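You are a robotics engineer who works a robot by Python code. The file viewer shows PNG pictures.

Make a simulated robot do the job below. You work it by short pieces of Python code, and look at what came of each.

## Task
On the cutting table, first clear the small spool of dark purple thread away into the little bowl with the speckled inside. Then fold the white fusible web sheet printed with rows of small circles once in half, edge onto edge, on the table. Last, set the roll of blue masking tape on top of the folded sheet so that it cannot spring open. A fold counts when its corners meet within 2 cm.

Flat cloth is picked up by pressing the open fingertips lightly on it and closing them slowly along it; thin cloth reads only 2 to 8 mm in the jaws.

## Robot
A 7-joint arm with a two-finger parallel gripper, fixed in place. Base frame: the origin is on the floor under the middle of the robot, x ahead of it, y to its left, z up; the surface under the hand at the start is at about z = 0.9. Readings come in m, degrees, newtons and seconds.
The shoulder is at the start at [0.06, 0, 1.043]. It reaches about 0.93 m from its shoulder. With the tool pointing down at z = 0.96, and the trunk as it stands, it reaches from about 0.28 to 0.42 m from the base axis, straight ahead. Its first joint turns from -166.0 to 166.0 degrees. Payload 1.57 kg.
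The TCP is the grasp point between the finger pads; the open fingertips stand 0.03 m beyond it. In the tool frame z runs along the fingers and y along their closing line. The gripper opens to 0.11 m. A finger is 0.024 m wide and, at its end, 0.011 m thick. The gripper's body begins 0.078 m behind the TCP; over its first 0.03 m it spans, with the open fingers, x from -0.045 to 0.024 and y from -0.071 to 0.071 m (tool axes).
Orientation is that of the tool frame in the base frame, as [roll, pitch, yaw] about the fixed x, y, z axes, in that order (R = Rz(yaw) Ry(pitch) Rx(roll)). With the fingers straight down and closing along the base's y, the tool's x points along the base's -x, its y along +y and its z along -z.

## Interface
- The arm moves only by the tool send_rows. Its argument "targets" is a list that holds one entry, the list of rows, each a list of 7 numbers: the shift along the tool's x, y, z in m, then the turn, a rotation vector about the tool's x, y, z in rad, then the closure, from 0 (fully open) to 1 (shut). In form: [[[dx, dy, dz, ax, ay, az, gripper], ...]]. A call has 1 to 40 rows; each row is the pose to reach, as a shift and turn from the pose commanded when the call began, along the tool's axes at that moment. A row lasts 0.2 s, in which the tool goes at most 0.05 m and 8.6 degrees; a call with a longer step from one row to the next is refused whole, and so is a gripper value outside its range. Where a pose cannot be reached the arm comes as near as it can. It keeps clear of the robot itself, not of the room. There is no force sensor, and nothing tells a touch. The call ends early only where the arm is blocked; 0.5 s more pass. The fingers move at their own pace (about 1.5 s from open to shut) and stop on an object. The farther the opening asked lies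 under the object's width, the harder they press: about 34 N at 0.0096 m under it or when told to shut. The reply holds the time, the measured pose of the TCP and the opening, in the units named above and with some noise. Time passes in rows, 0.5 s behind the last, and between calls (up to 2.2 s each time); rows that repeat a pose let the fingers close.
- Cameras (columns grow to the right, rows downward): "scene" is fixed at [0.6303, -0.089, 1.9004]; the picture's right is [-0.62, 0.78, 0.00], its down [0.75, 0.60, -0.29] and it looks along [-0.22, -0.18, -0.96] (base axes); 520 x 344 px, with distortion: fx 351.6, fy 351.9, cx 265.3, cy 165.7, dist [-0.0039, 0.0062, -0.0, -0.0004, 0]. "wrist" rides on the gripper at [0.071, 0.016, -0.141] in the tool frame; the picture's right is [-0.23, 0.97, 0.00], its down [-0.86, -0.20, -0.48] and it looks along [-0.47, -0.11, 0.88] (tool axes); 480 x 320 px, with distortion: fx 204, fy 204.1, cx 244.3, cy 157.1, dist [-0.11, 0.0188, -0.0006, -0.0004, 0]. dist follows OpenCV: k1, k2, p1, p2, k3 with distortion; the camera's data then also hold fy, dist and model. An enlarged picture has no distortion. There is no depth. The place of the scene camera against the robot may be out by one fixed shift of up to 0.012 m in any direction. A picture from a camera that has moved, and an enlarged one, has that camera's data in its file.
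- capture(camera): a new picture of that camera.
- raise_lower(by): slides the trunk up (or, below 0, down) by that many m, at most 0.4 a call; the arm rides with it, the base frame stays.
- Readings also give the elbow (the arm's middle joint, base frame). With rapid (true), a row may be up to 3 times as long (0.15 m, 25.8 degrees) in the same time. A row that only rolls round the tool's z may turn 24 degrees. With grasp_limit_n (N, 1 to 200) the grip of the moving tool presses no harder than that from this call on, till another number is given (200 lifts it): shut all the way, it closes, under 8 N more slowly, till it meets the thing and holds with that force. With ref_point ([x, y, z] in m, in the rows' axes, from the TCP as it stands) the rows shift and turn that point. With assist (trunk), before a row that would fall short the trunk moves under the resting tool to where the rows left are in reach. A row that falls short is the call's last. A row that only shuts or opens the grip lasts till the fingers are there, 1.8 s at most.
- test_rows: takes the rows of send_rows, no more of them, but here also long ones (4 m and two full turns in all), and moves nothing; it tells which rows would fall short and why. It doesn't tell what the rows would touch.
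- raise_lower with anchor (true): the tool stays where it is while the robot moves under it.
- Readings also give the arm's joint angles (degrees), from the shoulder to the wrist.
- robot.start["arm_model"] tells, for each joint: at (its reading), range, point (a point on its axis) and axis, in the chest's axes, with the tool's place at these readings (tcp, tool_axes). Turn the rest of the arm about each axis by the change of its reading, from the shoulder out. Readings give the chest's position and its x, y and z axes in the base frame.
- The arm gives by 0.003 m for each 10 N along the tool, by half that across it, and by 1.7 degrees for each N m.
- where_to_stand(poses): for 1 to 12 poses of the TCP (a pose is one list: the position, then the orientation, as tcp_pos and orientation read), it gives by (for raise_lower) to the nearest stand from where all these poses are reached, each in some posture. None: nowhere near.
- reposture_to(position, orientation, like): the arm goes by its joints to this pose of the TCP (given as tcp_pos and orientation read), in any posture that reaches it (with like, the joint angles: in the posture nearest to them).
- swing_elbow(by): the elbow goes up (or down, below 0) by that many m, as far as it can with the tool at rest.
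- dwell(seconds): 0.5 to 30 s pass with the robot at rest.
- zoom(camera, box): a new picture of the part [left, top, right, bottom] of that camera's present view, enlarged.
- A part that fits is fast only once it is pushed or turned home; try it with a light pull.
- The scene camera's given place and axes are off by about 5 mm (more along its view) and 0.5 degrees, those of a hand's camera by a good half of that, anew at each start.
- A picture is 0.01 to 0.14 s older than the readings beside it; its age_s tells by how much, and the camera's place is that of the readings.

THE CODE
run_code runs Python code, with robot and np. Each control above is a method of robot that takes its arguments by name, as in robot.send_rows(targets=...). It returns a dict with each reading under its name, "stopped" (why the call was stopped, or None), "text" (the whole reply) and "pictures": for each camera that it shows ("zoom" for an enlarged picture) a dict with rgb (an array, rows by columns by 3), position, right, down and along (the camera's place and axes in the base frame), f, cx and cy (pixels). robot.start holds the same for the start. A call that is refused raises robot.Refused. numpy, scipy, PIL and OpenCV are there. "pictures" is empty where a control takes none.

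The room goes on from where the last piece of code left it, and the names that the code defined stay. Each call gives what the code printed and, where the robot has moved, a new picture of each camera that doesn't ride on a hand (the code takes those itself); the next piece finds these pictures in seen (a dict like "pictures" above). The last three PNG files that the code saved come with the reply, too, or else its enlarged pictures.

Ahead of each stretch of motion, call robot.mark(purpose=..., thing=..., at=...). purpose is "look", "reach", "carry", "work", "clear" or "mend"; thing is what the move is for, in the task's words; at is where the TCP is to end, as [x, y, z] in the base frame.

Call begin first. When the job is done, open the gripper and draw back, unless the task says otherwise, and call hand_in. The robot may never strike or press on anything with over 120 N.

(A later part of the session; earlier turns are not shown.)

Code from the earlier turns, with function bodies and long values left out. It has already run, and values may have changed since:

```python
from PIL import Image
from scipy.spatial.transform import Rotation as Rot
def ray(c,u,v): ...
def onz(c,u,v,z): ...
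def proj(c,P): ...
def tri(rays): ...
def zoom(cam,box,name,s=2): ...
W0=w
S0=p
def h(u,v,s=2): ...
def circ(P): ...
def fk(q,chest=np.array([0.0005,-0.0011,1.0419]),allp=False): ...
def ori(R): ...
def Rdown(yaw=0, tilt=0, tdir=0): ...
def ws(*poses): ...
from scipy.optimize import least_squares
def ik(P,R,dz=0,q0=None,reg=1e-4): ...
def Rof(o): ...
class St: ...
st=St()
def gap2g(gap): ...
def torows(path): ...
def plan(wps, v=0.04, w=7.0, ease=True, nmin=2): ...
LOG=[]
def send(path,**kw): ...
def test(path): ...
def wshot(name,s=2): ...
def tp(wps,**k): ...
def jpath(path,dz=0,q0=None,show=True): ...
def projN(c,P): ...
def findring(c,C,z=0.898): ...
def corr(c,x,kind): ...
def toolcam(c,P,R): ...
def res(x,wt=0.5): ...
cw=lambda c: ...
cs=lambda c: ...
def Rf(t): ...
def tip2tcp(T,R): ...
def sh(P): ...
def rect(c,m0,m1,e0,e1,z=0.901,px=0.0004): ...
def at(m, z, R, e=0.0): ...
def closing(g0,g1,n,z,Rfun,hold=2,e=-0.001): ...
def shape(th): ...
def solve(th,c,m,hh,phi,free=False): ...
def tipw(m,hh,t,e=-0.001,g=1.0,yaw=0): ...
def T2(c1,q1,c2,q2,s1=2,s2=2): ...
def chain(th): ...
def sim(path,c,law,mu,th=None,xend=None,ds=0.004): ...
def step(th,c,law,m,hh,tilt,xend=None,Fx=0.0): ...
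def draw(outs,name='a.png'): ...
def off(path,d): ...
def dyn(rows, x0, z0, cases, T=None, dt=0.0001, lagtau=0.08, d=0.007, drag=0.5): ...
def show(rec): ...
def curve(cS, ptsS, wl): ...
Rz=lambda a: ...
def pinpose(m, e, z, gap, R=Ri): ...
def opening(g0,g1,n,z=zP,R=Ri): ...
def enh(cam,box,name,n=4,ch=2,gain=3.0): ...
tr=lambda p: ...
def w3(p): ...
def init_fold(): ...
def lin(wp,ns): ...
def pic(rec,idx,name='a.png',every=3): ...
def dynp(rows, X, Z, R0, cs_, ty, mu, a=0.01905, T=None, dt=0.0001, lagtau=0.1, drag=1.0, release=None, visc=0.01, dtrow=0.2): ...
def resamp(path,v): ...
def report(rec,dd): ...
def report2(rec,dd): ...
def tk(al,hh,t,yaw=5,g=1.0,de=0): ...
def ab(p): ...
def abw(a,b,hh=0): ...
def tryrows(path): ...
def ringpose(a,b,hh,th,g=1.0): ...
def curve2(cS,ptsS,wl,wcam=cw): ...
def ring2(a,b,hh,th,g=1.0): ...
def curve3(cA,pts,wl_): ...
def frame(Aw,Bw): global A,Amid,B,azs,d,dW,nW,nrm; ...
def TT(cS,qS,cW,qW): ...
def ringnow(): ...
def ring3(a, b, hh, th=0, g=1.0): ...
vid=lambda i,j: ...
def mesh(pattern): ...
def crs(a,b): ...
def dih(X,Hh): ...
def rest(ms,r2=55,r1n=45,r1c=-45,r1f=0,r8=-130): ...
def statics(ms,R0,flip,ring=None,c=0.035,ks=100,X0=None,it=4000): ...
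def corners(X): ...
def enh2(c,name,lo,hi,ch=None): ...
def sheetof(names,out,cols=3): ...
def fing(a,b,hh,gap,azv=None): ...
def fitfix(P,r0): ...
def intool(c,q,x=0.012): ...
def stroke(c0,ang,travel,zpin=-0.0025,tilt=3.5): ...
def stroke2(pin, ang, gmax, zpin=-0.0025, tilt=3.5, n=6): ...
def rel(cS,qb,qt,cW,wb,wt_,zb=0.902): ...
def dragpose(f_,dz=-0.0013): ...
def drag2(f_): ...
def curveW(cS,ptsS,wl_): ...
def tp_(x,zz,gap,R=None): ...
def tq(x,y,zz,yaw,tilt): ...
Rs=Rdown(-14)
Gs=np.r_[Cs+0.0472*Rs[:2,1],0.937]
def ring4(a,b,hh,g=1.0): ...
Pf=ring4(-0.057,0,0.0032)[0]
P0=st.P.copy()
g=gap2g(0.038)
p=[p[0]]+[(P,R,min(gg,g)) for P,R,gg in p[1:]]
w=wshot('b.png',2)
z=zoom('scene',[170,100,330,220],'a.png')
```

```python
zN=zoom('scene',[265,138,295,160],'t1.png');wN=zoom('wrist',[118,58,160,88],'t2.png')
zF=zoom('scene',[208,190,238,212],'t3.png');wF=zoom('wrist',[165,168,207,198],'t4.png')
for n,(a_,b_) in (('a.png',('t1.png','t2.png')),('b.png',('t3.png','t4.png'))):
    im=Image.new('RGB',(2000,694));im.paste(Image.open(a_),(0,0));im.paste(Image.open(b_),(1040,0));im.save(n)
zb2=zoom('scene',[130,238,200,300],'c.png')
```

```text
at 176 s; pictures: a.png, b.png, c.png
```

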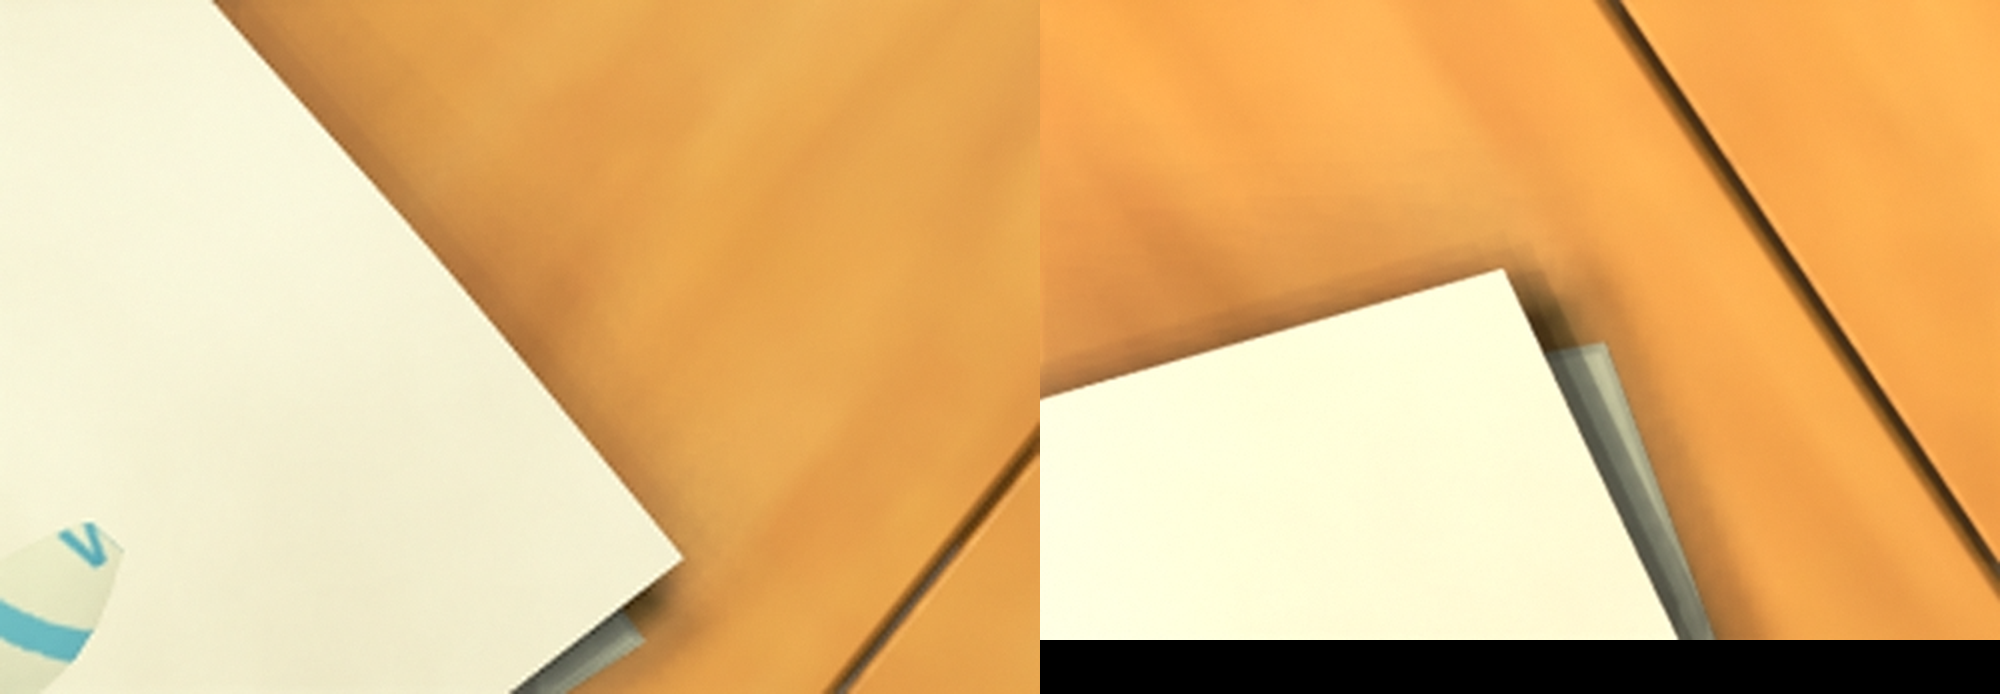

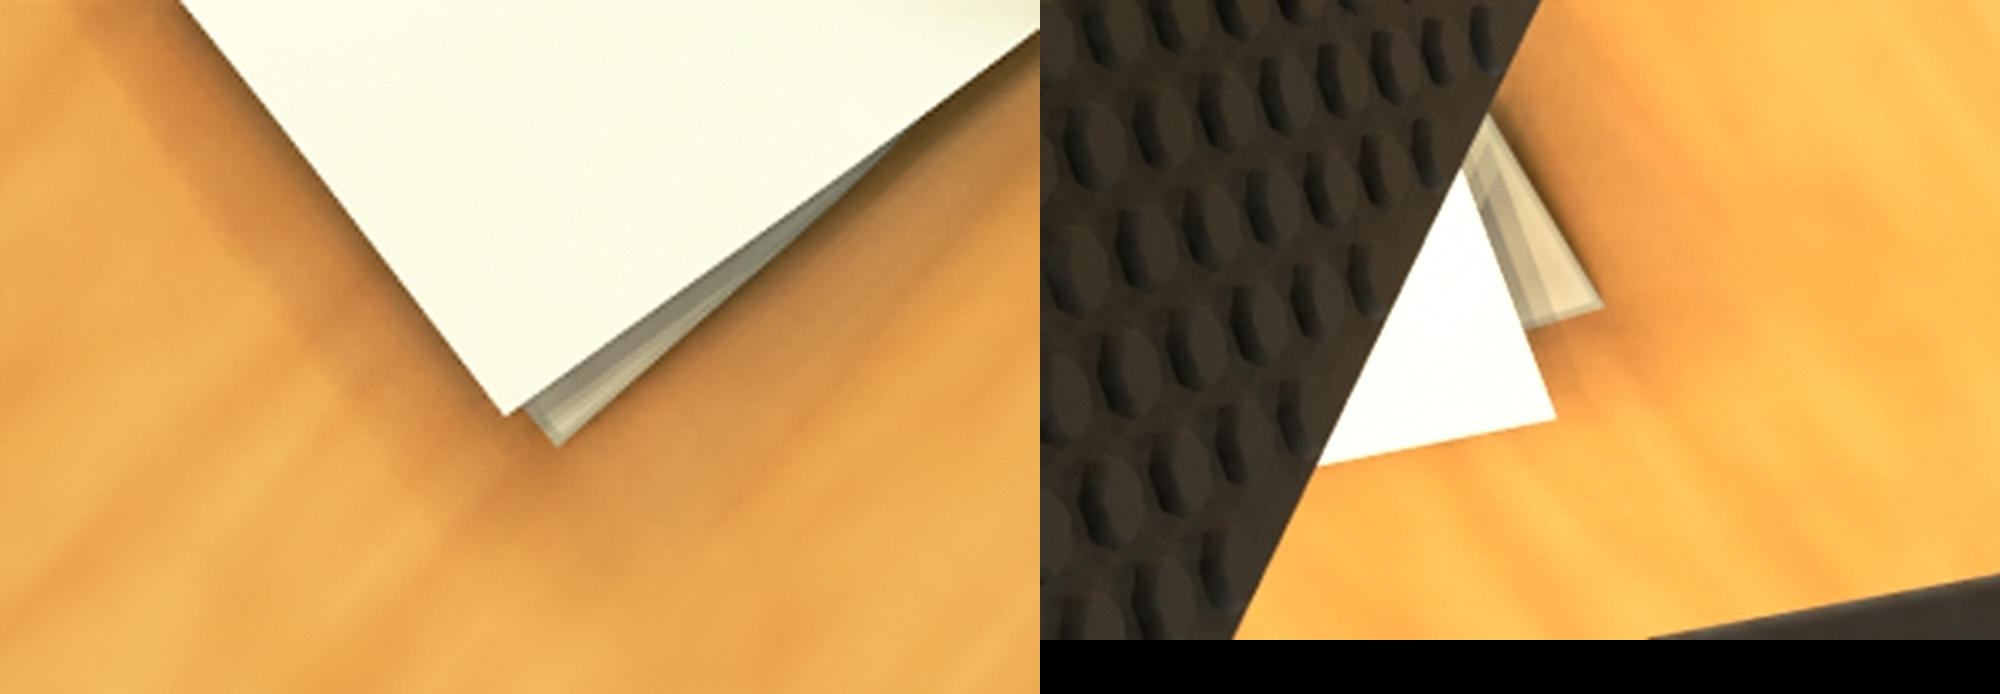

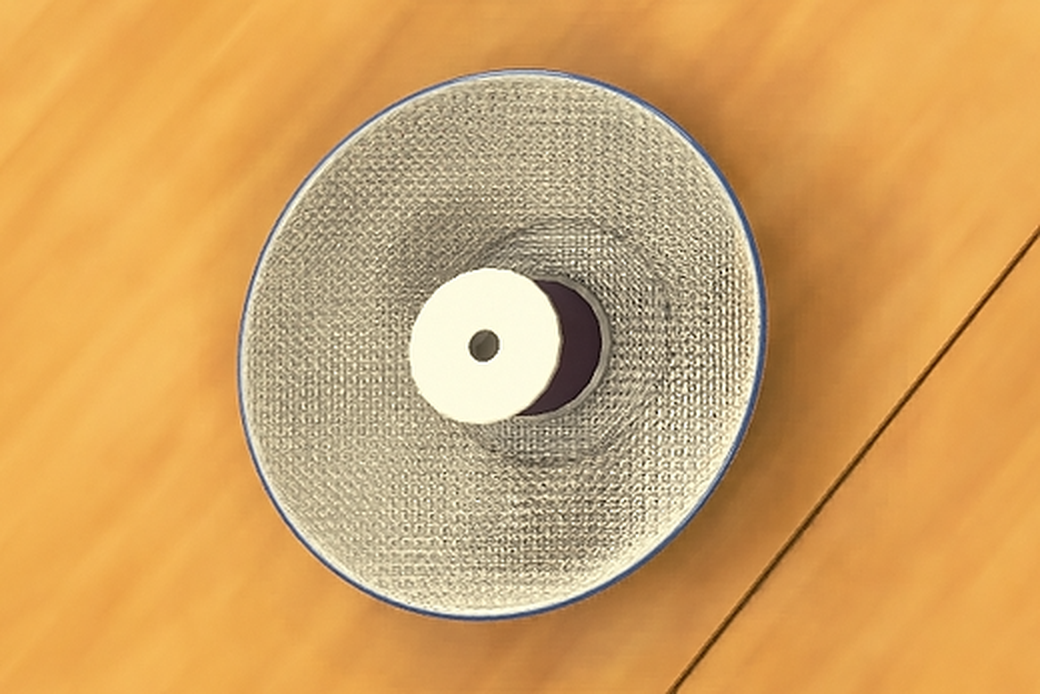

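```python
print('near',rel(zN,(646,640),(684,558),wN,(1606-1040,343),(1504-1040,268)))
print('far',rel(zF,(559,448),(506,416),wF,(1605-1040,307),(1557-1040,419)))
rims=[(356,360),(370,308),(410,268),(470,252),(530,268),(572,310),(584,365),(565,420),(520,458),(460,470),(400,450),(365,410)]
print('roll',fitfix([onz(cs(z),*h(*q),0.928) for q in rims],0.0565),'fold',ab(sh(onz(cs(z),*h(184,373),0.905))),ab(sh(onz(cs(z),*h(546,113),0.905))))
c=robot.capture(camera='scene')['pictures']['scene']
im=Image.new('RGB',(2080,688));im.paste(Image.fromarray(S0['rgb']).resize((1040,688),Image.LANCZOS),(0,0));im.paste(Image.fromarray(c['rgb']).resize((1040,688),Image.LANCZOS),(1040,0));im.save('a.png')
```

```text
apparent [-0.0041 -0.008 ] [-0.0056 -0.0072] slopes [0.22  0.252] [0.522 0.048] by m, by e [0.005  0.0039]
near (array([-0.0031, -0.0069,  0.0046]), 0.0089)
apparent [-0.0054  0.0021] [-0.0095  0.0117] slopes [0.22  0.019] [ 0.532 -0.654] by m, by e [0.0131 0.0143]
far (array([-0.0022,  0.0024,  0.0141]), 0.0144)
roll (array([-0.058 ,  0.0006]), 0.00028) fold [-0.1479  0.1157  0.004 ] [-0.1484 -0.116   0.004 ]
at 176 s; pictures: none, as the robot has not moved
```

```python
im.resize((1820,602),Image.LANCZOS).save('cmp.png')
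zz_=zoom('scene',[0,0,520,344],'full.png')
```

```text
at 176 s; pictures: cmp.png, full.png
```

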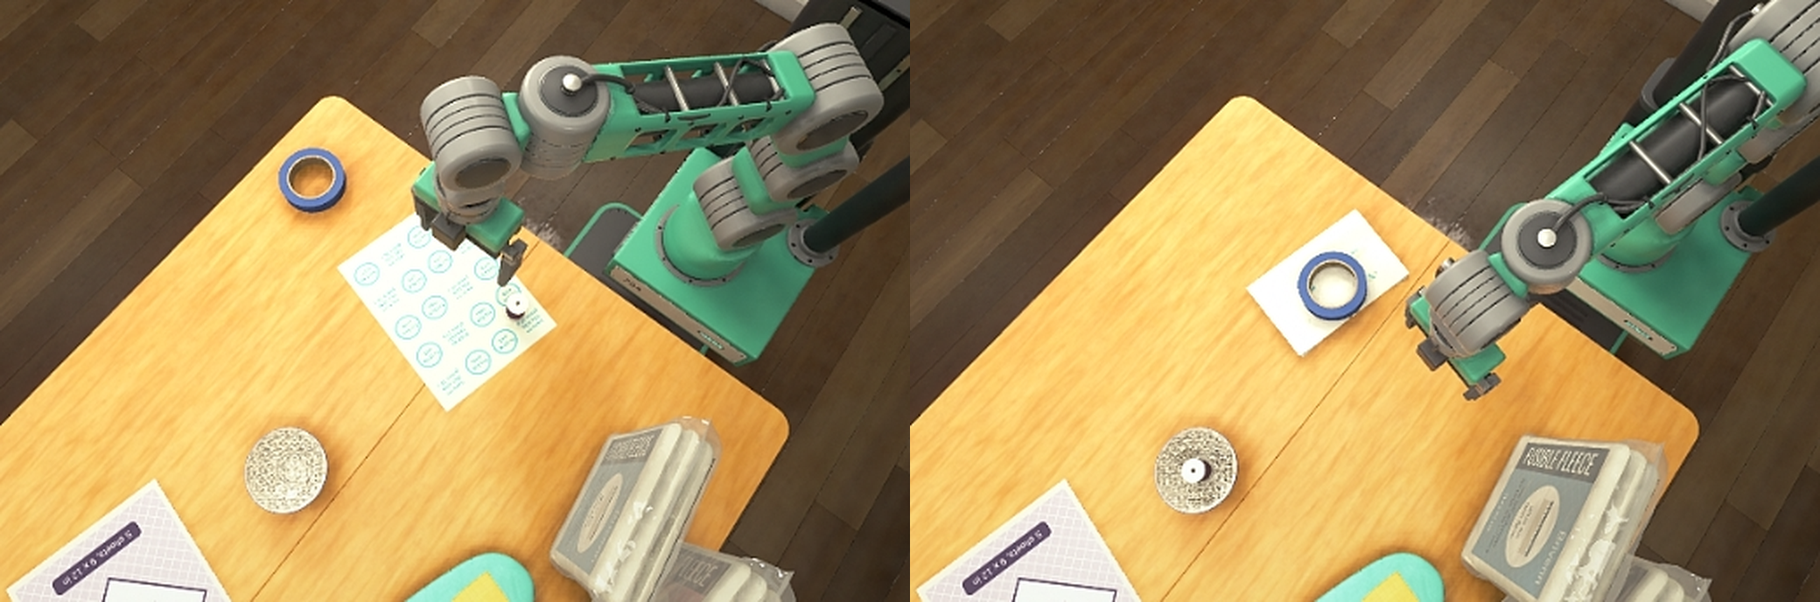

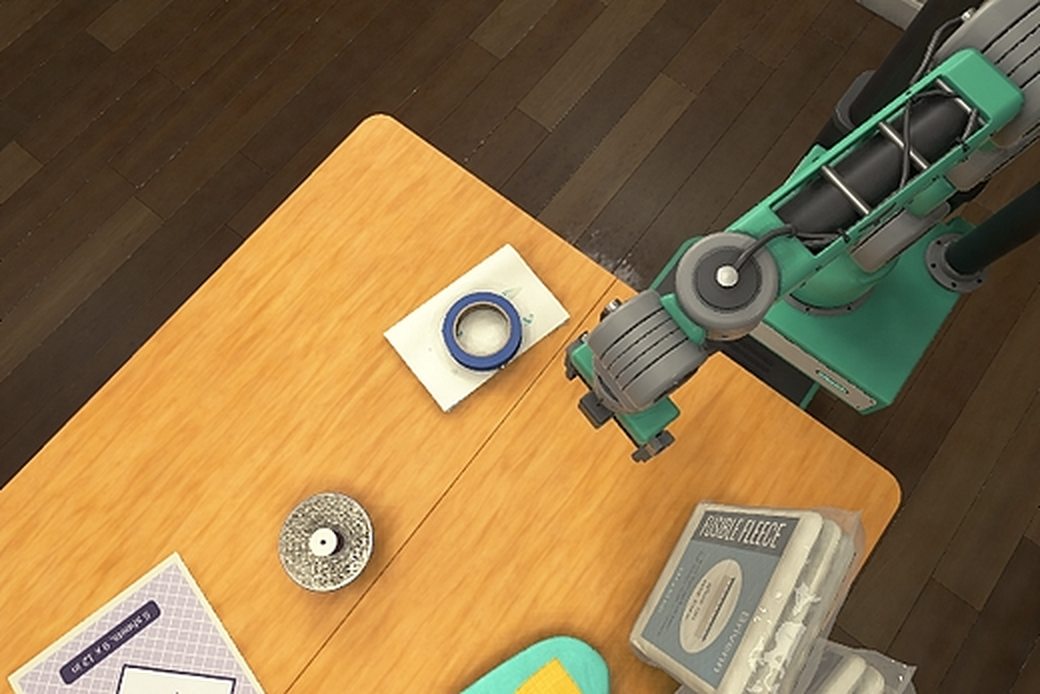

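```python
cands=[(k,v) for k,v in list(globals().items()) if isinstance(v,dict) and 'rgb' in v and abs(v['position'][2]-1.9)<0.01 and v['f']<1000]
for k,v in cands: print(k,round(v['f']),np.round(v['along'],2))
print([ (r_['clock'],list(r_['pictures'])) for r_ in LOG if r_['pictures']][:5])
print(robot.start['pictures'].keys())
sheetof(['W1','W3','W6','W7','W12','W17','W20','wS'],'a.png',cols=4)
a_=Image.fromarray(S0['rgb']).crop((300,225,470,344)).resize((850,595),Image.LANCZOS);b_=Image.fromarray(c['rgb']).crop((300,225,470,344)).resize((850,595),Image.LANCZOS)
im=Image.new('RGB',(1700,595));im.paste(a_,(0,0));im.paste(b_,(850,0));im.save('b.png')
```

```text
S0 352 [-0.22 -0.18 -0.96]
Z0 904 [-0.22 -0.18 -0.96]
c 352 [-0.22 -0.18 -0.96]
z17 813 [-0.22 -0.18 -0.96]
z24 813 [-0.22 -0.18 -0.96]
z26 813 [-0.22 -0.18 -0.96]
z28 841 [-0.22 -0.18 -0.96]
z34 903 [-0.22 -0.18 -0.96]
z38 903 [-0.22 -0.18 -0.96]
z39 871 [-0.22 -0.18 -0.96]
z96 813 [-0.22 -0.18 -0.96]
ze 717 [-0.22 -0.18 -0.96]
zz_ 352 [-0.22 -0.18 -0.96]
[]
dict_keys(['scene', 'wrist'])
at 176 s; pictures: a.png, b.png
```

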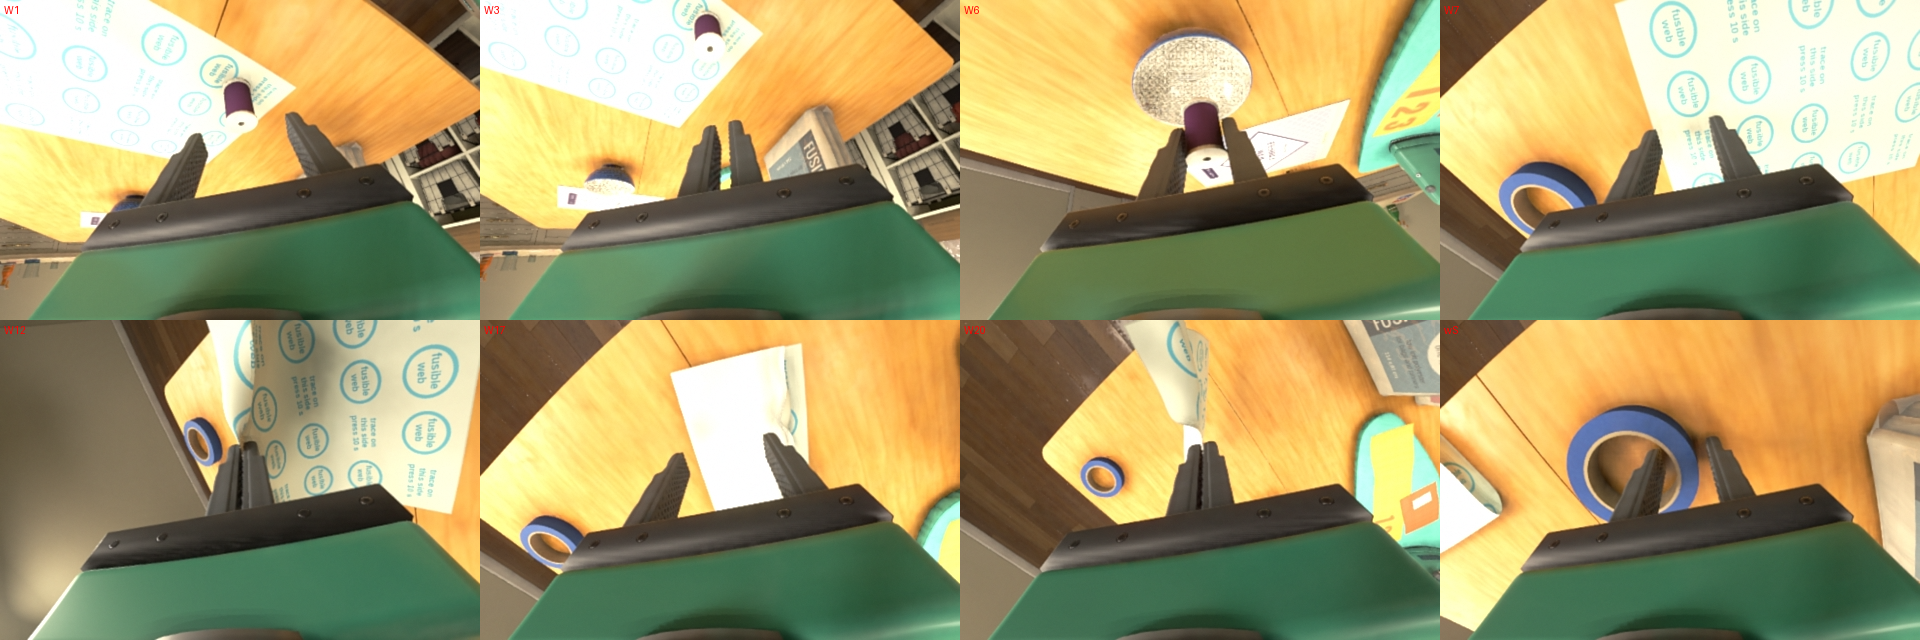

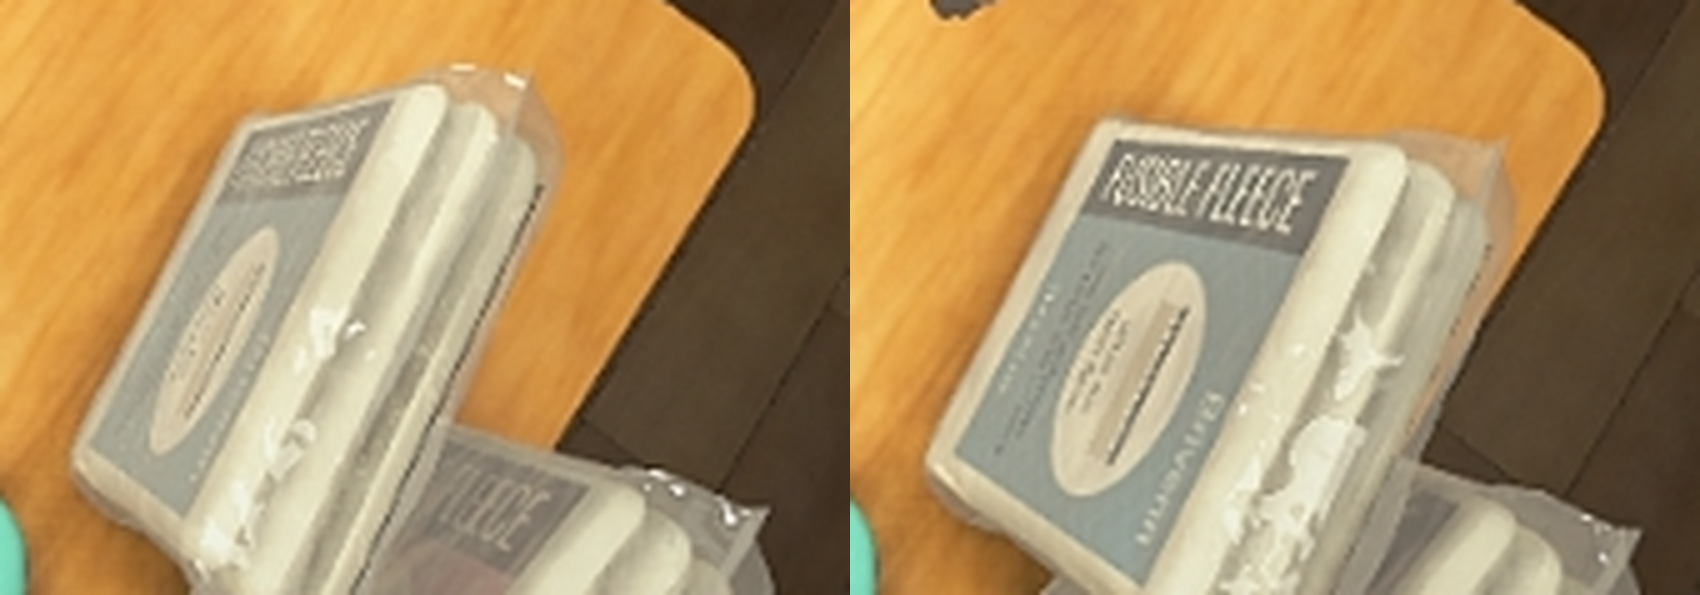

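```python
Pk=np.array([[0.45,0.07,0.95],[0.5,0.1,1.05],[0.45,0.12,1.08]])
vis=[]
for k,v in list(globals().items()):
    if isinstance(v,dict) and 'rgb' in v and 'position' in v and k not in('TW',):
        Q=Pk-v['position']
        if (Q@v['along']>0.02).all():
            uv=projN(v,Pk);H_,W_=v['rgb'].shape[:2]
            if ((uv[:,0]>0)&(uv[:,0]<W_)&(uv[:,1]>0)&(uv[:,1]<H_)).any(): vis.append(k)
print(vis)
for r_ in LOG:
    if r_['clock']<95:
        R=Rof(r_['orientation']);P=np.array(r_['tcp_pos'])
        print(r_['clock'],P,'wrist',np.round(P-0.25*R[:,2],2),'elbow',r_['elbow'])
sheetof([k for k in vis if k not in ('c','zz_','c_')][:12],'a.png',cols=4)
zP_=zoom('scene',[300,225,470,344],'b.png')
wP_=zoom('wrist',[320,0,480,220],'c.png')
```

```text
['w', 'W0', 'S0', 'W1', 'W2', 'W3', 'W4', 'W5', 'c', 'z28', 'z39', 'z89', 'W20', 'v', 'ze', 'zz_']
3.8 [ 0.341  -0.1967  0.9995] wrist [ 0.23 -0.28  1.21] elbow [0.0614, -0.0069, 1.3045]
7.1 [ 0.3647 -0.1823  0.949 ] wrist [ 0.25 -0.26  1.16] elbow [0.065, -0.0107, 1.2972]
9.8 [ 0.3648 -0.1831  1.0714] wrist [ 0.25 -0.26  1.28] elbow [0.0663, -0.0126, 1.4199]
13.8 [ 0.3566 -0.1889  0.9448] wrist [ 0.24 -0.27  1.15] elbow [0.0871, -0.0625, 1.3933]
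15.1 [ 0.3603 -0.188   0.9752] wrist [ 0.25 -0.27  1.18] elbow [0.0833, -0.049, 1.4001]
18.4 [ 0.7695 -0.2867  1.0313] wrist [ 0.64 -0.23  1.24] elbow [0.3034, -0.0961, 1.291]
20.1 [ 0.7766 -0.2959  0.9523] wrist [ 0.65 -0.24  1.16] elbow [0.3183, -0.1084, 1.2512]
22.6 [ 0.7456 -0.282   1.0157] wrist [ 0.62 -0.23  1.22] elbow [0.2858, -0.0935, 1.3077]
25.4 [ 0.3908 -0.4065  0.9531] wrist [ 0.39 -0.41  1.2 ] elbow [0.1765, -0.1465, 1.3569]
27.1 [ 0.3924 -0.4053  0.9327] wrist [ 0.39 -0.41  1.18] elbow [0.1841, -0.1546, 1.3461]
29.6 [ 0.3971 -0.3858  0.9317] wrist [ 0.4  -0.39  1.18] elbow [0.1836, -0.1382, 1.3552]
31.9 [ 0.3912 -0.4007  0.9298] wrist [ 0.39 -0.4   1.18] elbow [0.184, -0.1509, 1.3475]
33.8 [ 0.3946 -0.392   0.9299] wrist [ 0.39 -0.4   1.18] elbow [0.1824, -0.1473, 1.3534]
37.2 [ 0.3986 -0.3717  0.9304] wrist [ 0.4  -0.37  1.18] elbow [0.1829, -0.137, 1.3599]
41.1 [ 0.4466 -0.1873  0.9587] wrist [ 0.49 -0.02  1.14] elbow [0.2356, 0.0185, 1.3571]
44.5 [ 0.4176 -0.2947  1.0495] wrist [ 0.46 -0.12  1.23] elbow [0.1928, -0.0185, 1.3959]
45.8 [ 0.4383 -0.1945  0.9479] wrist [ 0.48 -0.02  1.12] elbow [0.2405, 0.0174, 1.3558]
48.4 [ 0.4467 -0.1651  1.0015] wrist [0.49 0.01 1.18] elbow [0.2235, 0.0252, 1.3735]
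54.6 [ 0.3622 -0.218   0.9322] wrist [ 0.36 -0.23  1.18] elbow [0.1246, -0.0498, 1.4014]
56.7 [ 0.3666 -0.2061  0.9332] wrist [ 0.36 -0.22  1.18] elbow [0.1182, -0.0416, 1.3996]
59.7 [ 0.3738 -0.1836  0.9319] wrist [ 0.37 -0.19  1.18] elbow [0.1184, -0.0353, 1.4032]
61.6 [ 0.3962 -0.2298  1.0137] wrist [ 0.4  -0.23  1.26] elbow [0.1154, -0.0381, 1.413]
64.0 [ 0.4019 -0.2015  0.9315] wrist [ 0.4  -0.22  1.18] elbow [0.1437, -0.0558, 1.3948]
67.0 [ 0.4096 -0.1816  0.9336] wrist [ 0.4  -0.2   1.18] elbow [0.1435, -0.0487, 1.3946]
68.7 [ 0.4343 -0.1952  0.9757] wrist [ 0.43 -0.21  1.23] elbow [0.1465, -0.0521, 1.3977]
74.2 [ 0.4558 -0.1797  0.9331] wrist [ 0.45 -0.19  1.18] elbow [0.1758, -0.055, 1.3845]
76.5 [ 0.4569 -0.1716  0.9303] wrist [ 0.46 -0.17  1.18] elbow [0.1737, -0.0496, 1.3864]
78.2 [ 0.4422 -0.1927  1.0039] wrist [ 0.44 -0.2   1.25] elbow [0.1392, -0.039, 1.4057]
80.8 [ 0.4476 -0.1664  0.9314] wrist [ 0.45 -0.17  1.18] elbow [0.1704, -0.0497, 1.3891]
82.7 [ 0.4506 -0.1589  0.931 ] wrist [ 0.45 -0.16  1.18] elbow [0.1702, -0.0444, 1.3885]
84.3 [ 0.4442 -0.153   0.9929] wrist [ 0.44 -0.15  1.24] elbow [0.1342, -0.0333, 1.4073]
86.2 [ 0.4655 -0.1181  0.9629] wrist [ 0.49 -0.    1.18] elbow [0.2017, 0.0136, 1.3798]
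89.1 [ 0.4627 -0.1319  0.9359] wrist [ 0.49 -0.02  1.16] elbow [0.2134, 0.01, 1.3701]
92.8 [ 0.4158 -0.2656  1.2387] wrist [ 0.42 -0.27  1.49] elbow [0.1189, -0.0455, 1.4272]
at 176 s; pictures: a.png, b.png, c.png
```

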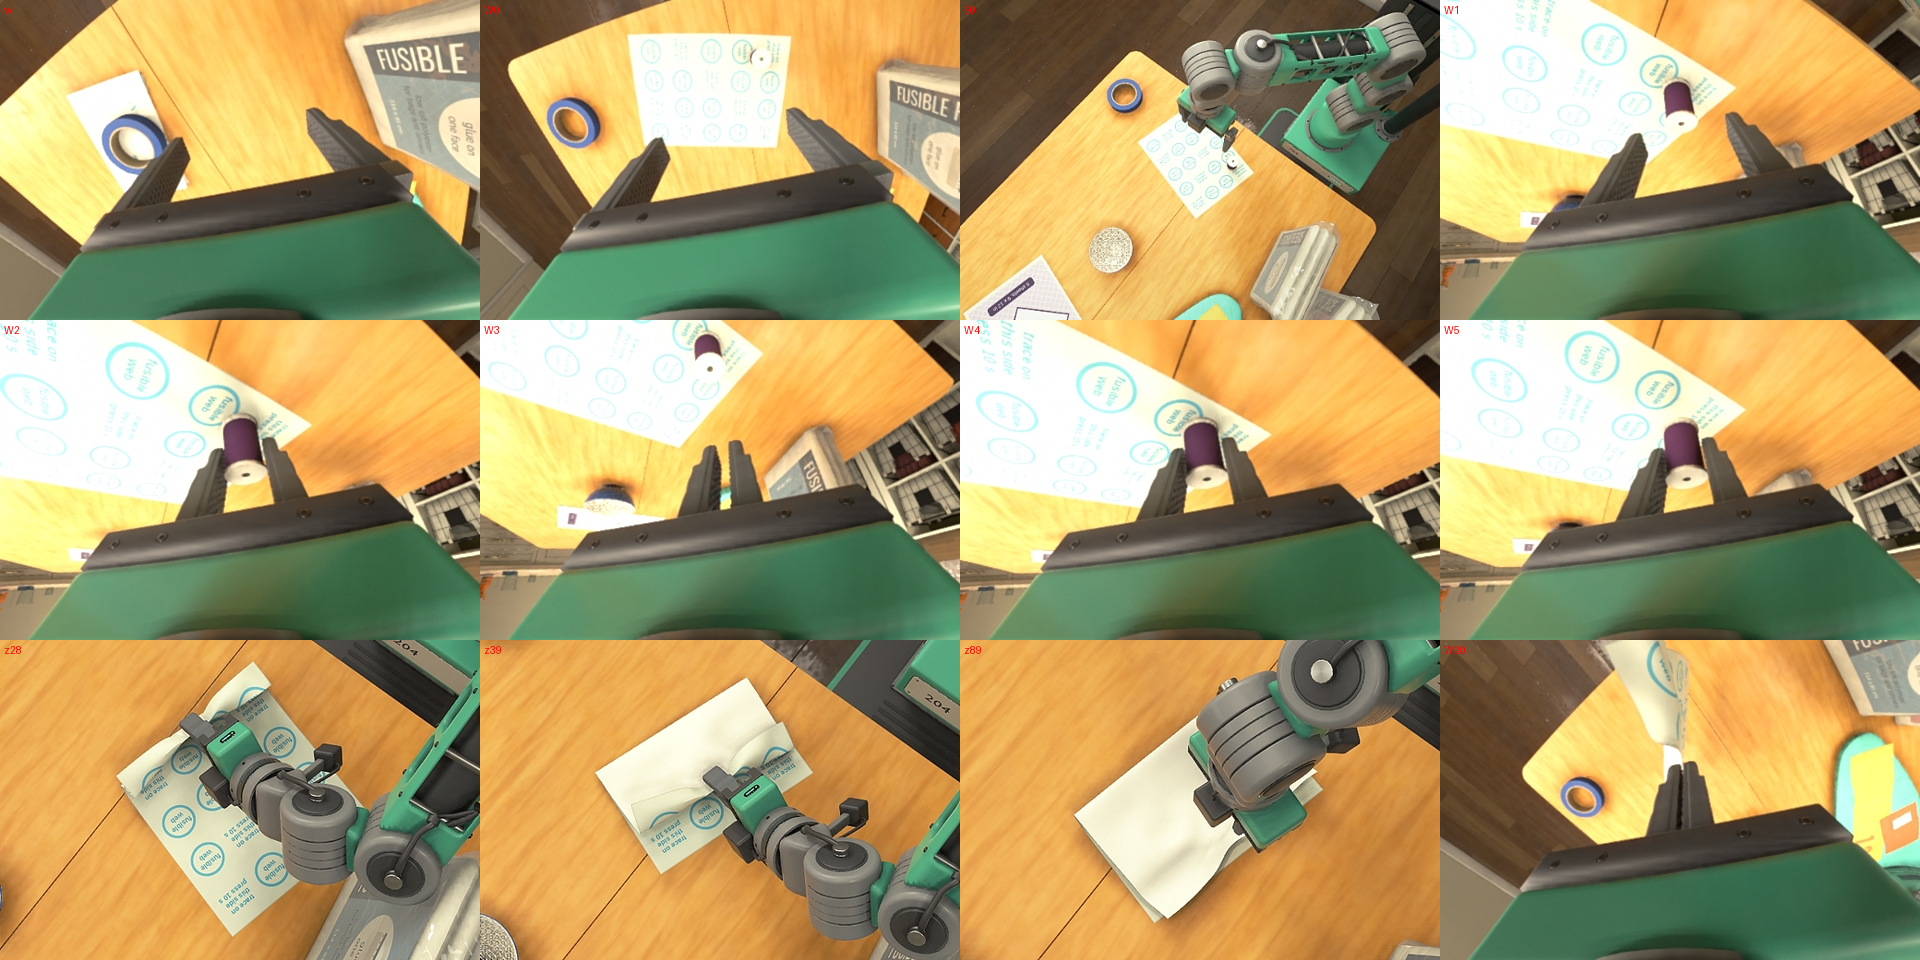

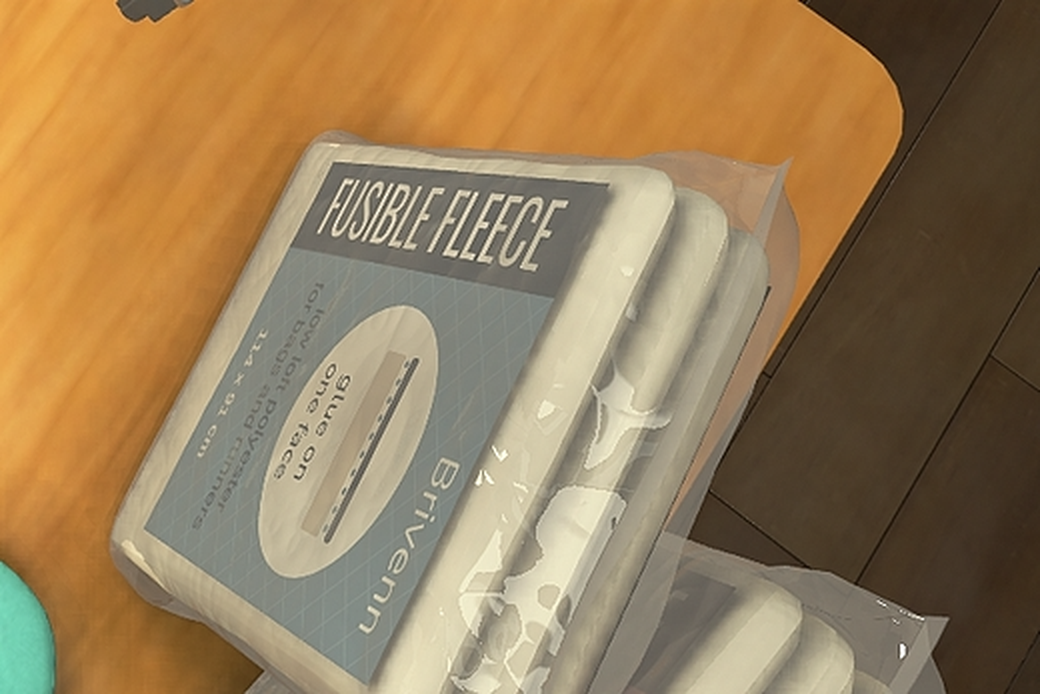

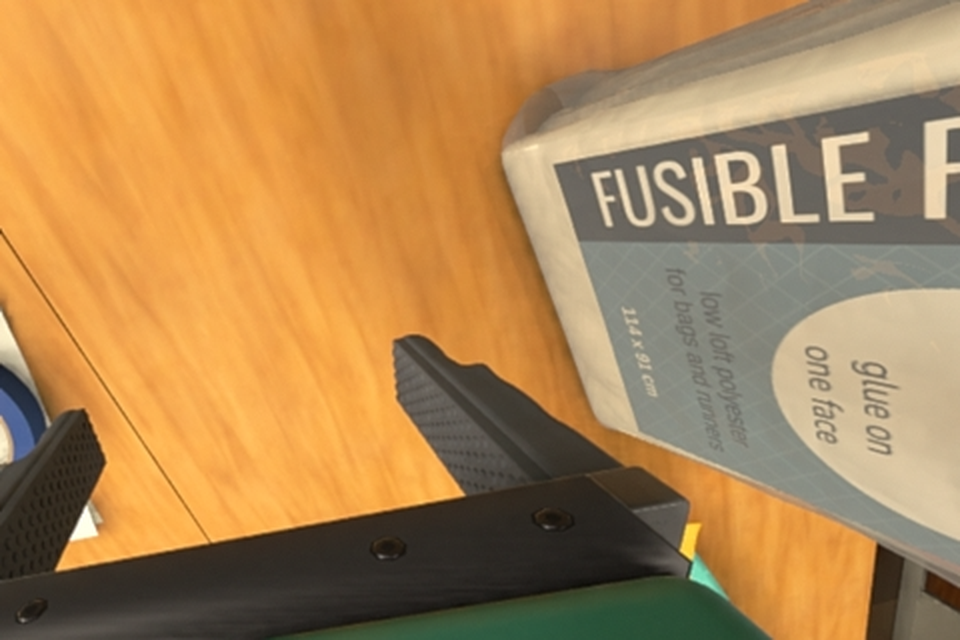

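```python
pts={}
for n,a_,b_ in (('tl',(331,162),(553,165)),('band',(291,247),(581,241)),('bl',(145,529),(637,433)),('E',(443,189),(864,131)),('F',(336,180),(592,173))):
    P,e=TT(zP_,a_,wP_,b_);pts[n]=P;print(n,np.round(P,4),e)
Image.fromarray(S0['rgb']).crop((305,232,425,344)).resize((960,896),Image.BICUBIC).save('a.png')
Image.fromarray(W0['rgb']).crop((380,45,480,215)).resize((600,1020),Image.BICUBIC).save('b.png')
zQ_=zoom('scene',[320,280,470,344],'c.png')
```

```text
tl [0.4488 0.063  0.9503] 0.001
band [0.4903 0.0692 0.9513] 0.0014
bl [0.6242 0.0851 0.9471] 0.0029
E [0.4537 0.083  1.0711] 0.0017
F [0.4567 0.0669 0.9712] 0.0005
at 176 s; pictures: a.png, b.png, c.png
```

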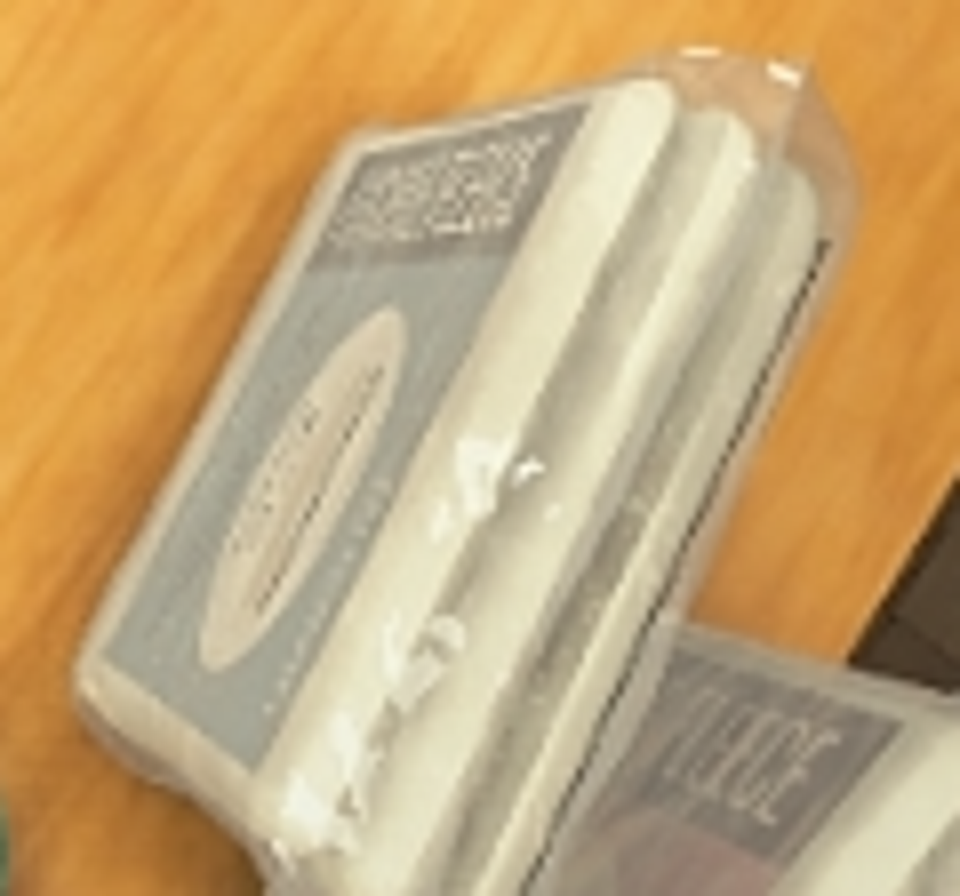

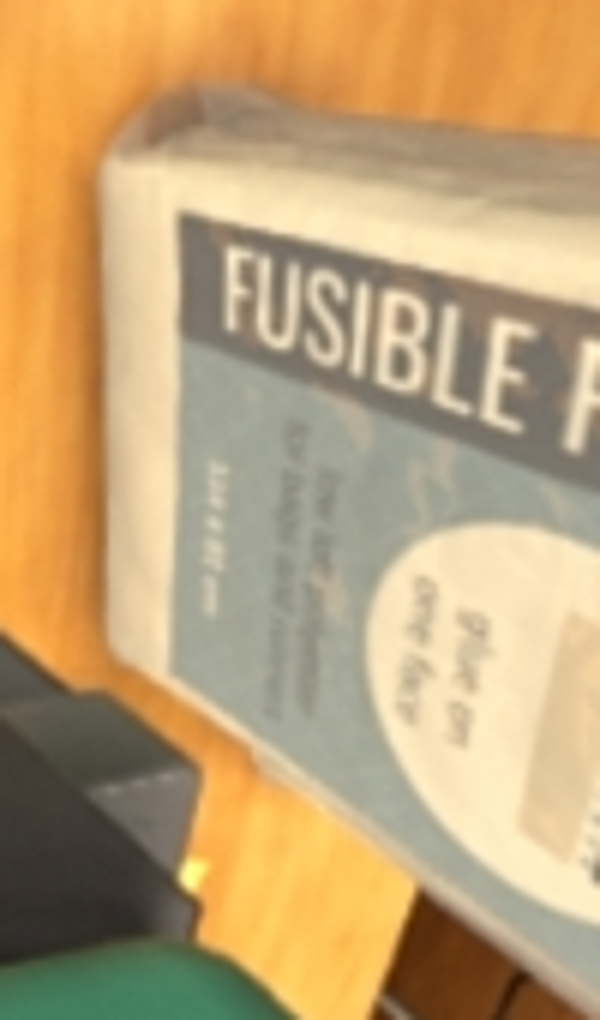

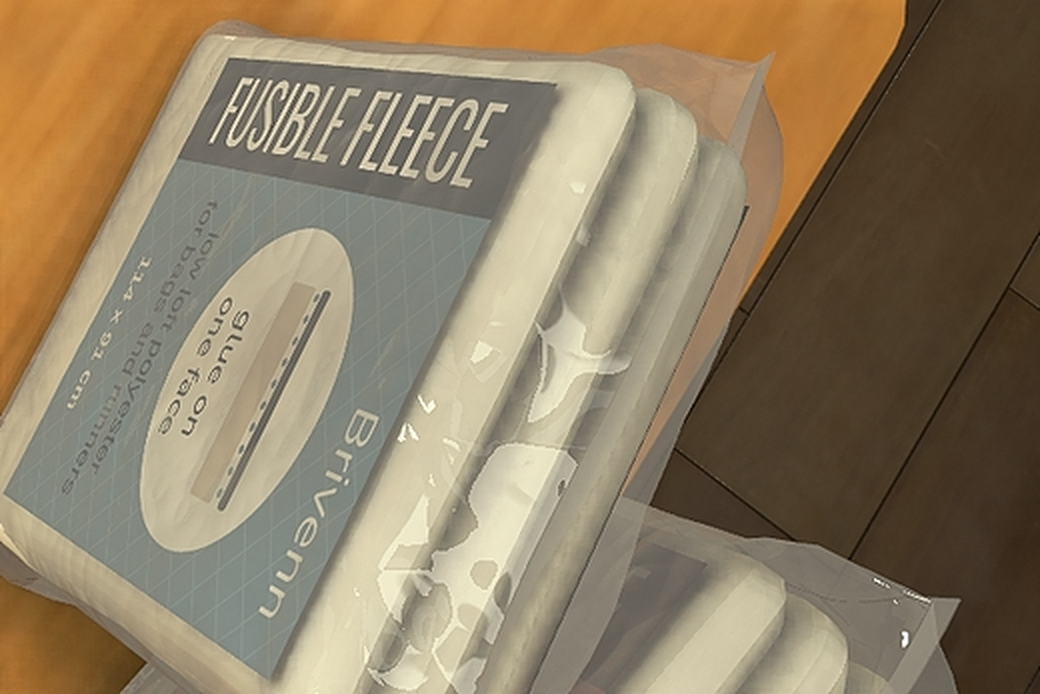

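```python
def s0(x,y): return (305+(x+.5)/8-.5,232+(y+.5)/8-.5)
def w0(x,y): return (380+(x+.5)/6-.5,45+(y+.5)/6-.5)
# label corners: tl (low, robot end), tr (high, robot end), br (high, far end), bl (low, far end), band ends
now=[(cs(zP_),{'tl':h(331,162),'tr':h(609,184),'br':h(370,686),'bl':h(145,529),'b0':h(291,247),'b1':h(552,298)}),(cw(wP_),{'tl':h(553,165),'b0':h(581,241),'bl':h(637,433)})]
old=[(cs(S0),{'tl':s0(366,156),'tr':s0(594,102),'br':s0(254,774),'bl':s0(101,660),'b0':s0(303,268),'b1':s0(506,256)}),(cw(W0),{'tl':w0(178,212),'b0':w0(181,340),'bl':w0(168,676)})]
def lab(dim): Wd,Hh,bb=dim;return {'tl':(0,0,0),'tr':(0,0,Hh),'br':(Wd,0,Hh),'bl':(Wd,0,0),'b0':(bb,0,0),'b1':(bb,0,Hh)}
def resid(x):
    L_=lab(x[12:]);o=[]
    for k,obs in enumerate((now,old)):
        R=Rot.from_rotvec(x[6*k+3:6*k+6]).as_matrix()
        for c_,dd in obs:
            for n,uv in dd.items():
                o_,d_=ray(c_,*uv);d_=d_/np.linalg.norm(d_);P=x[6*k:6*k+3]+R@L_[n]-o_;o+=list(P-(P@d_)*d_)
    return o
s=least_squares(resid,[0.449,0.063,0.95,-0.15,0,0.12,0.449,0.06,0.94,0,0,0.12,0.177,0.23,0.042]);x=s.x
print(np.round(x,3),np.std(s.fun))
Rn,Ro_=Rot.from_rotvec(x[3:6]),Rot.from_rotvec(x[9:12])
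print('rotation',np.degrees((Rn*Ro_.inv()).as_rotvec()),np.degrees((Rn*Ro_.inv()).magnitude()))
print('up now',Rn.apply([0,0,1]),'up start',Ro_.apply([0,0,1]))
for n,q in (('centre',[x[12]/2,0.045,x[13]/2]),('top front',[x[12]/2,0,x[13]+0.03]),('bottom front',[x[12]/2,0,-0.03])):
    a_,b_=x[:3]+Rn.apply(q),x[6:9]+Ro_.apply(q);print(n,np.round(b_,3),np.round(a_,3),round(np.linalg.norm(a_-b_),4))
```

```text
[ 0.448  0.064  0.948 -0.154 -0.016  0.119  0.45   0.056  0.945 -0.
 -0.004  0.119  0.176  0.245  0.042] 0.0012226555876917447
rotation [-8.779  -1.2013 -0.0031] 8.860840080979003
up now [-0.0253  0.1524  0.988 ] up start [-0.0045 -0.0002  1.    ]
centre [0.532 0.111 1.068] [0.528 0.137 1.063] 0.0273
top front [0.536 0.066 1.221] [0.529 0.116 1.221] 0.051
bottom front [0.538 0.066 0.915] [0.537 0.07  0.919] 0.0056
at 176 s; pictures: none, as the robot has not moved
```

Request:
hand_in()

```text
Handed in.
```

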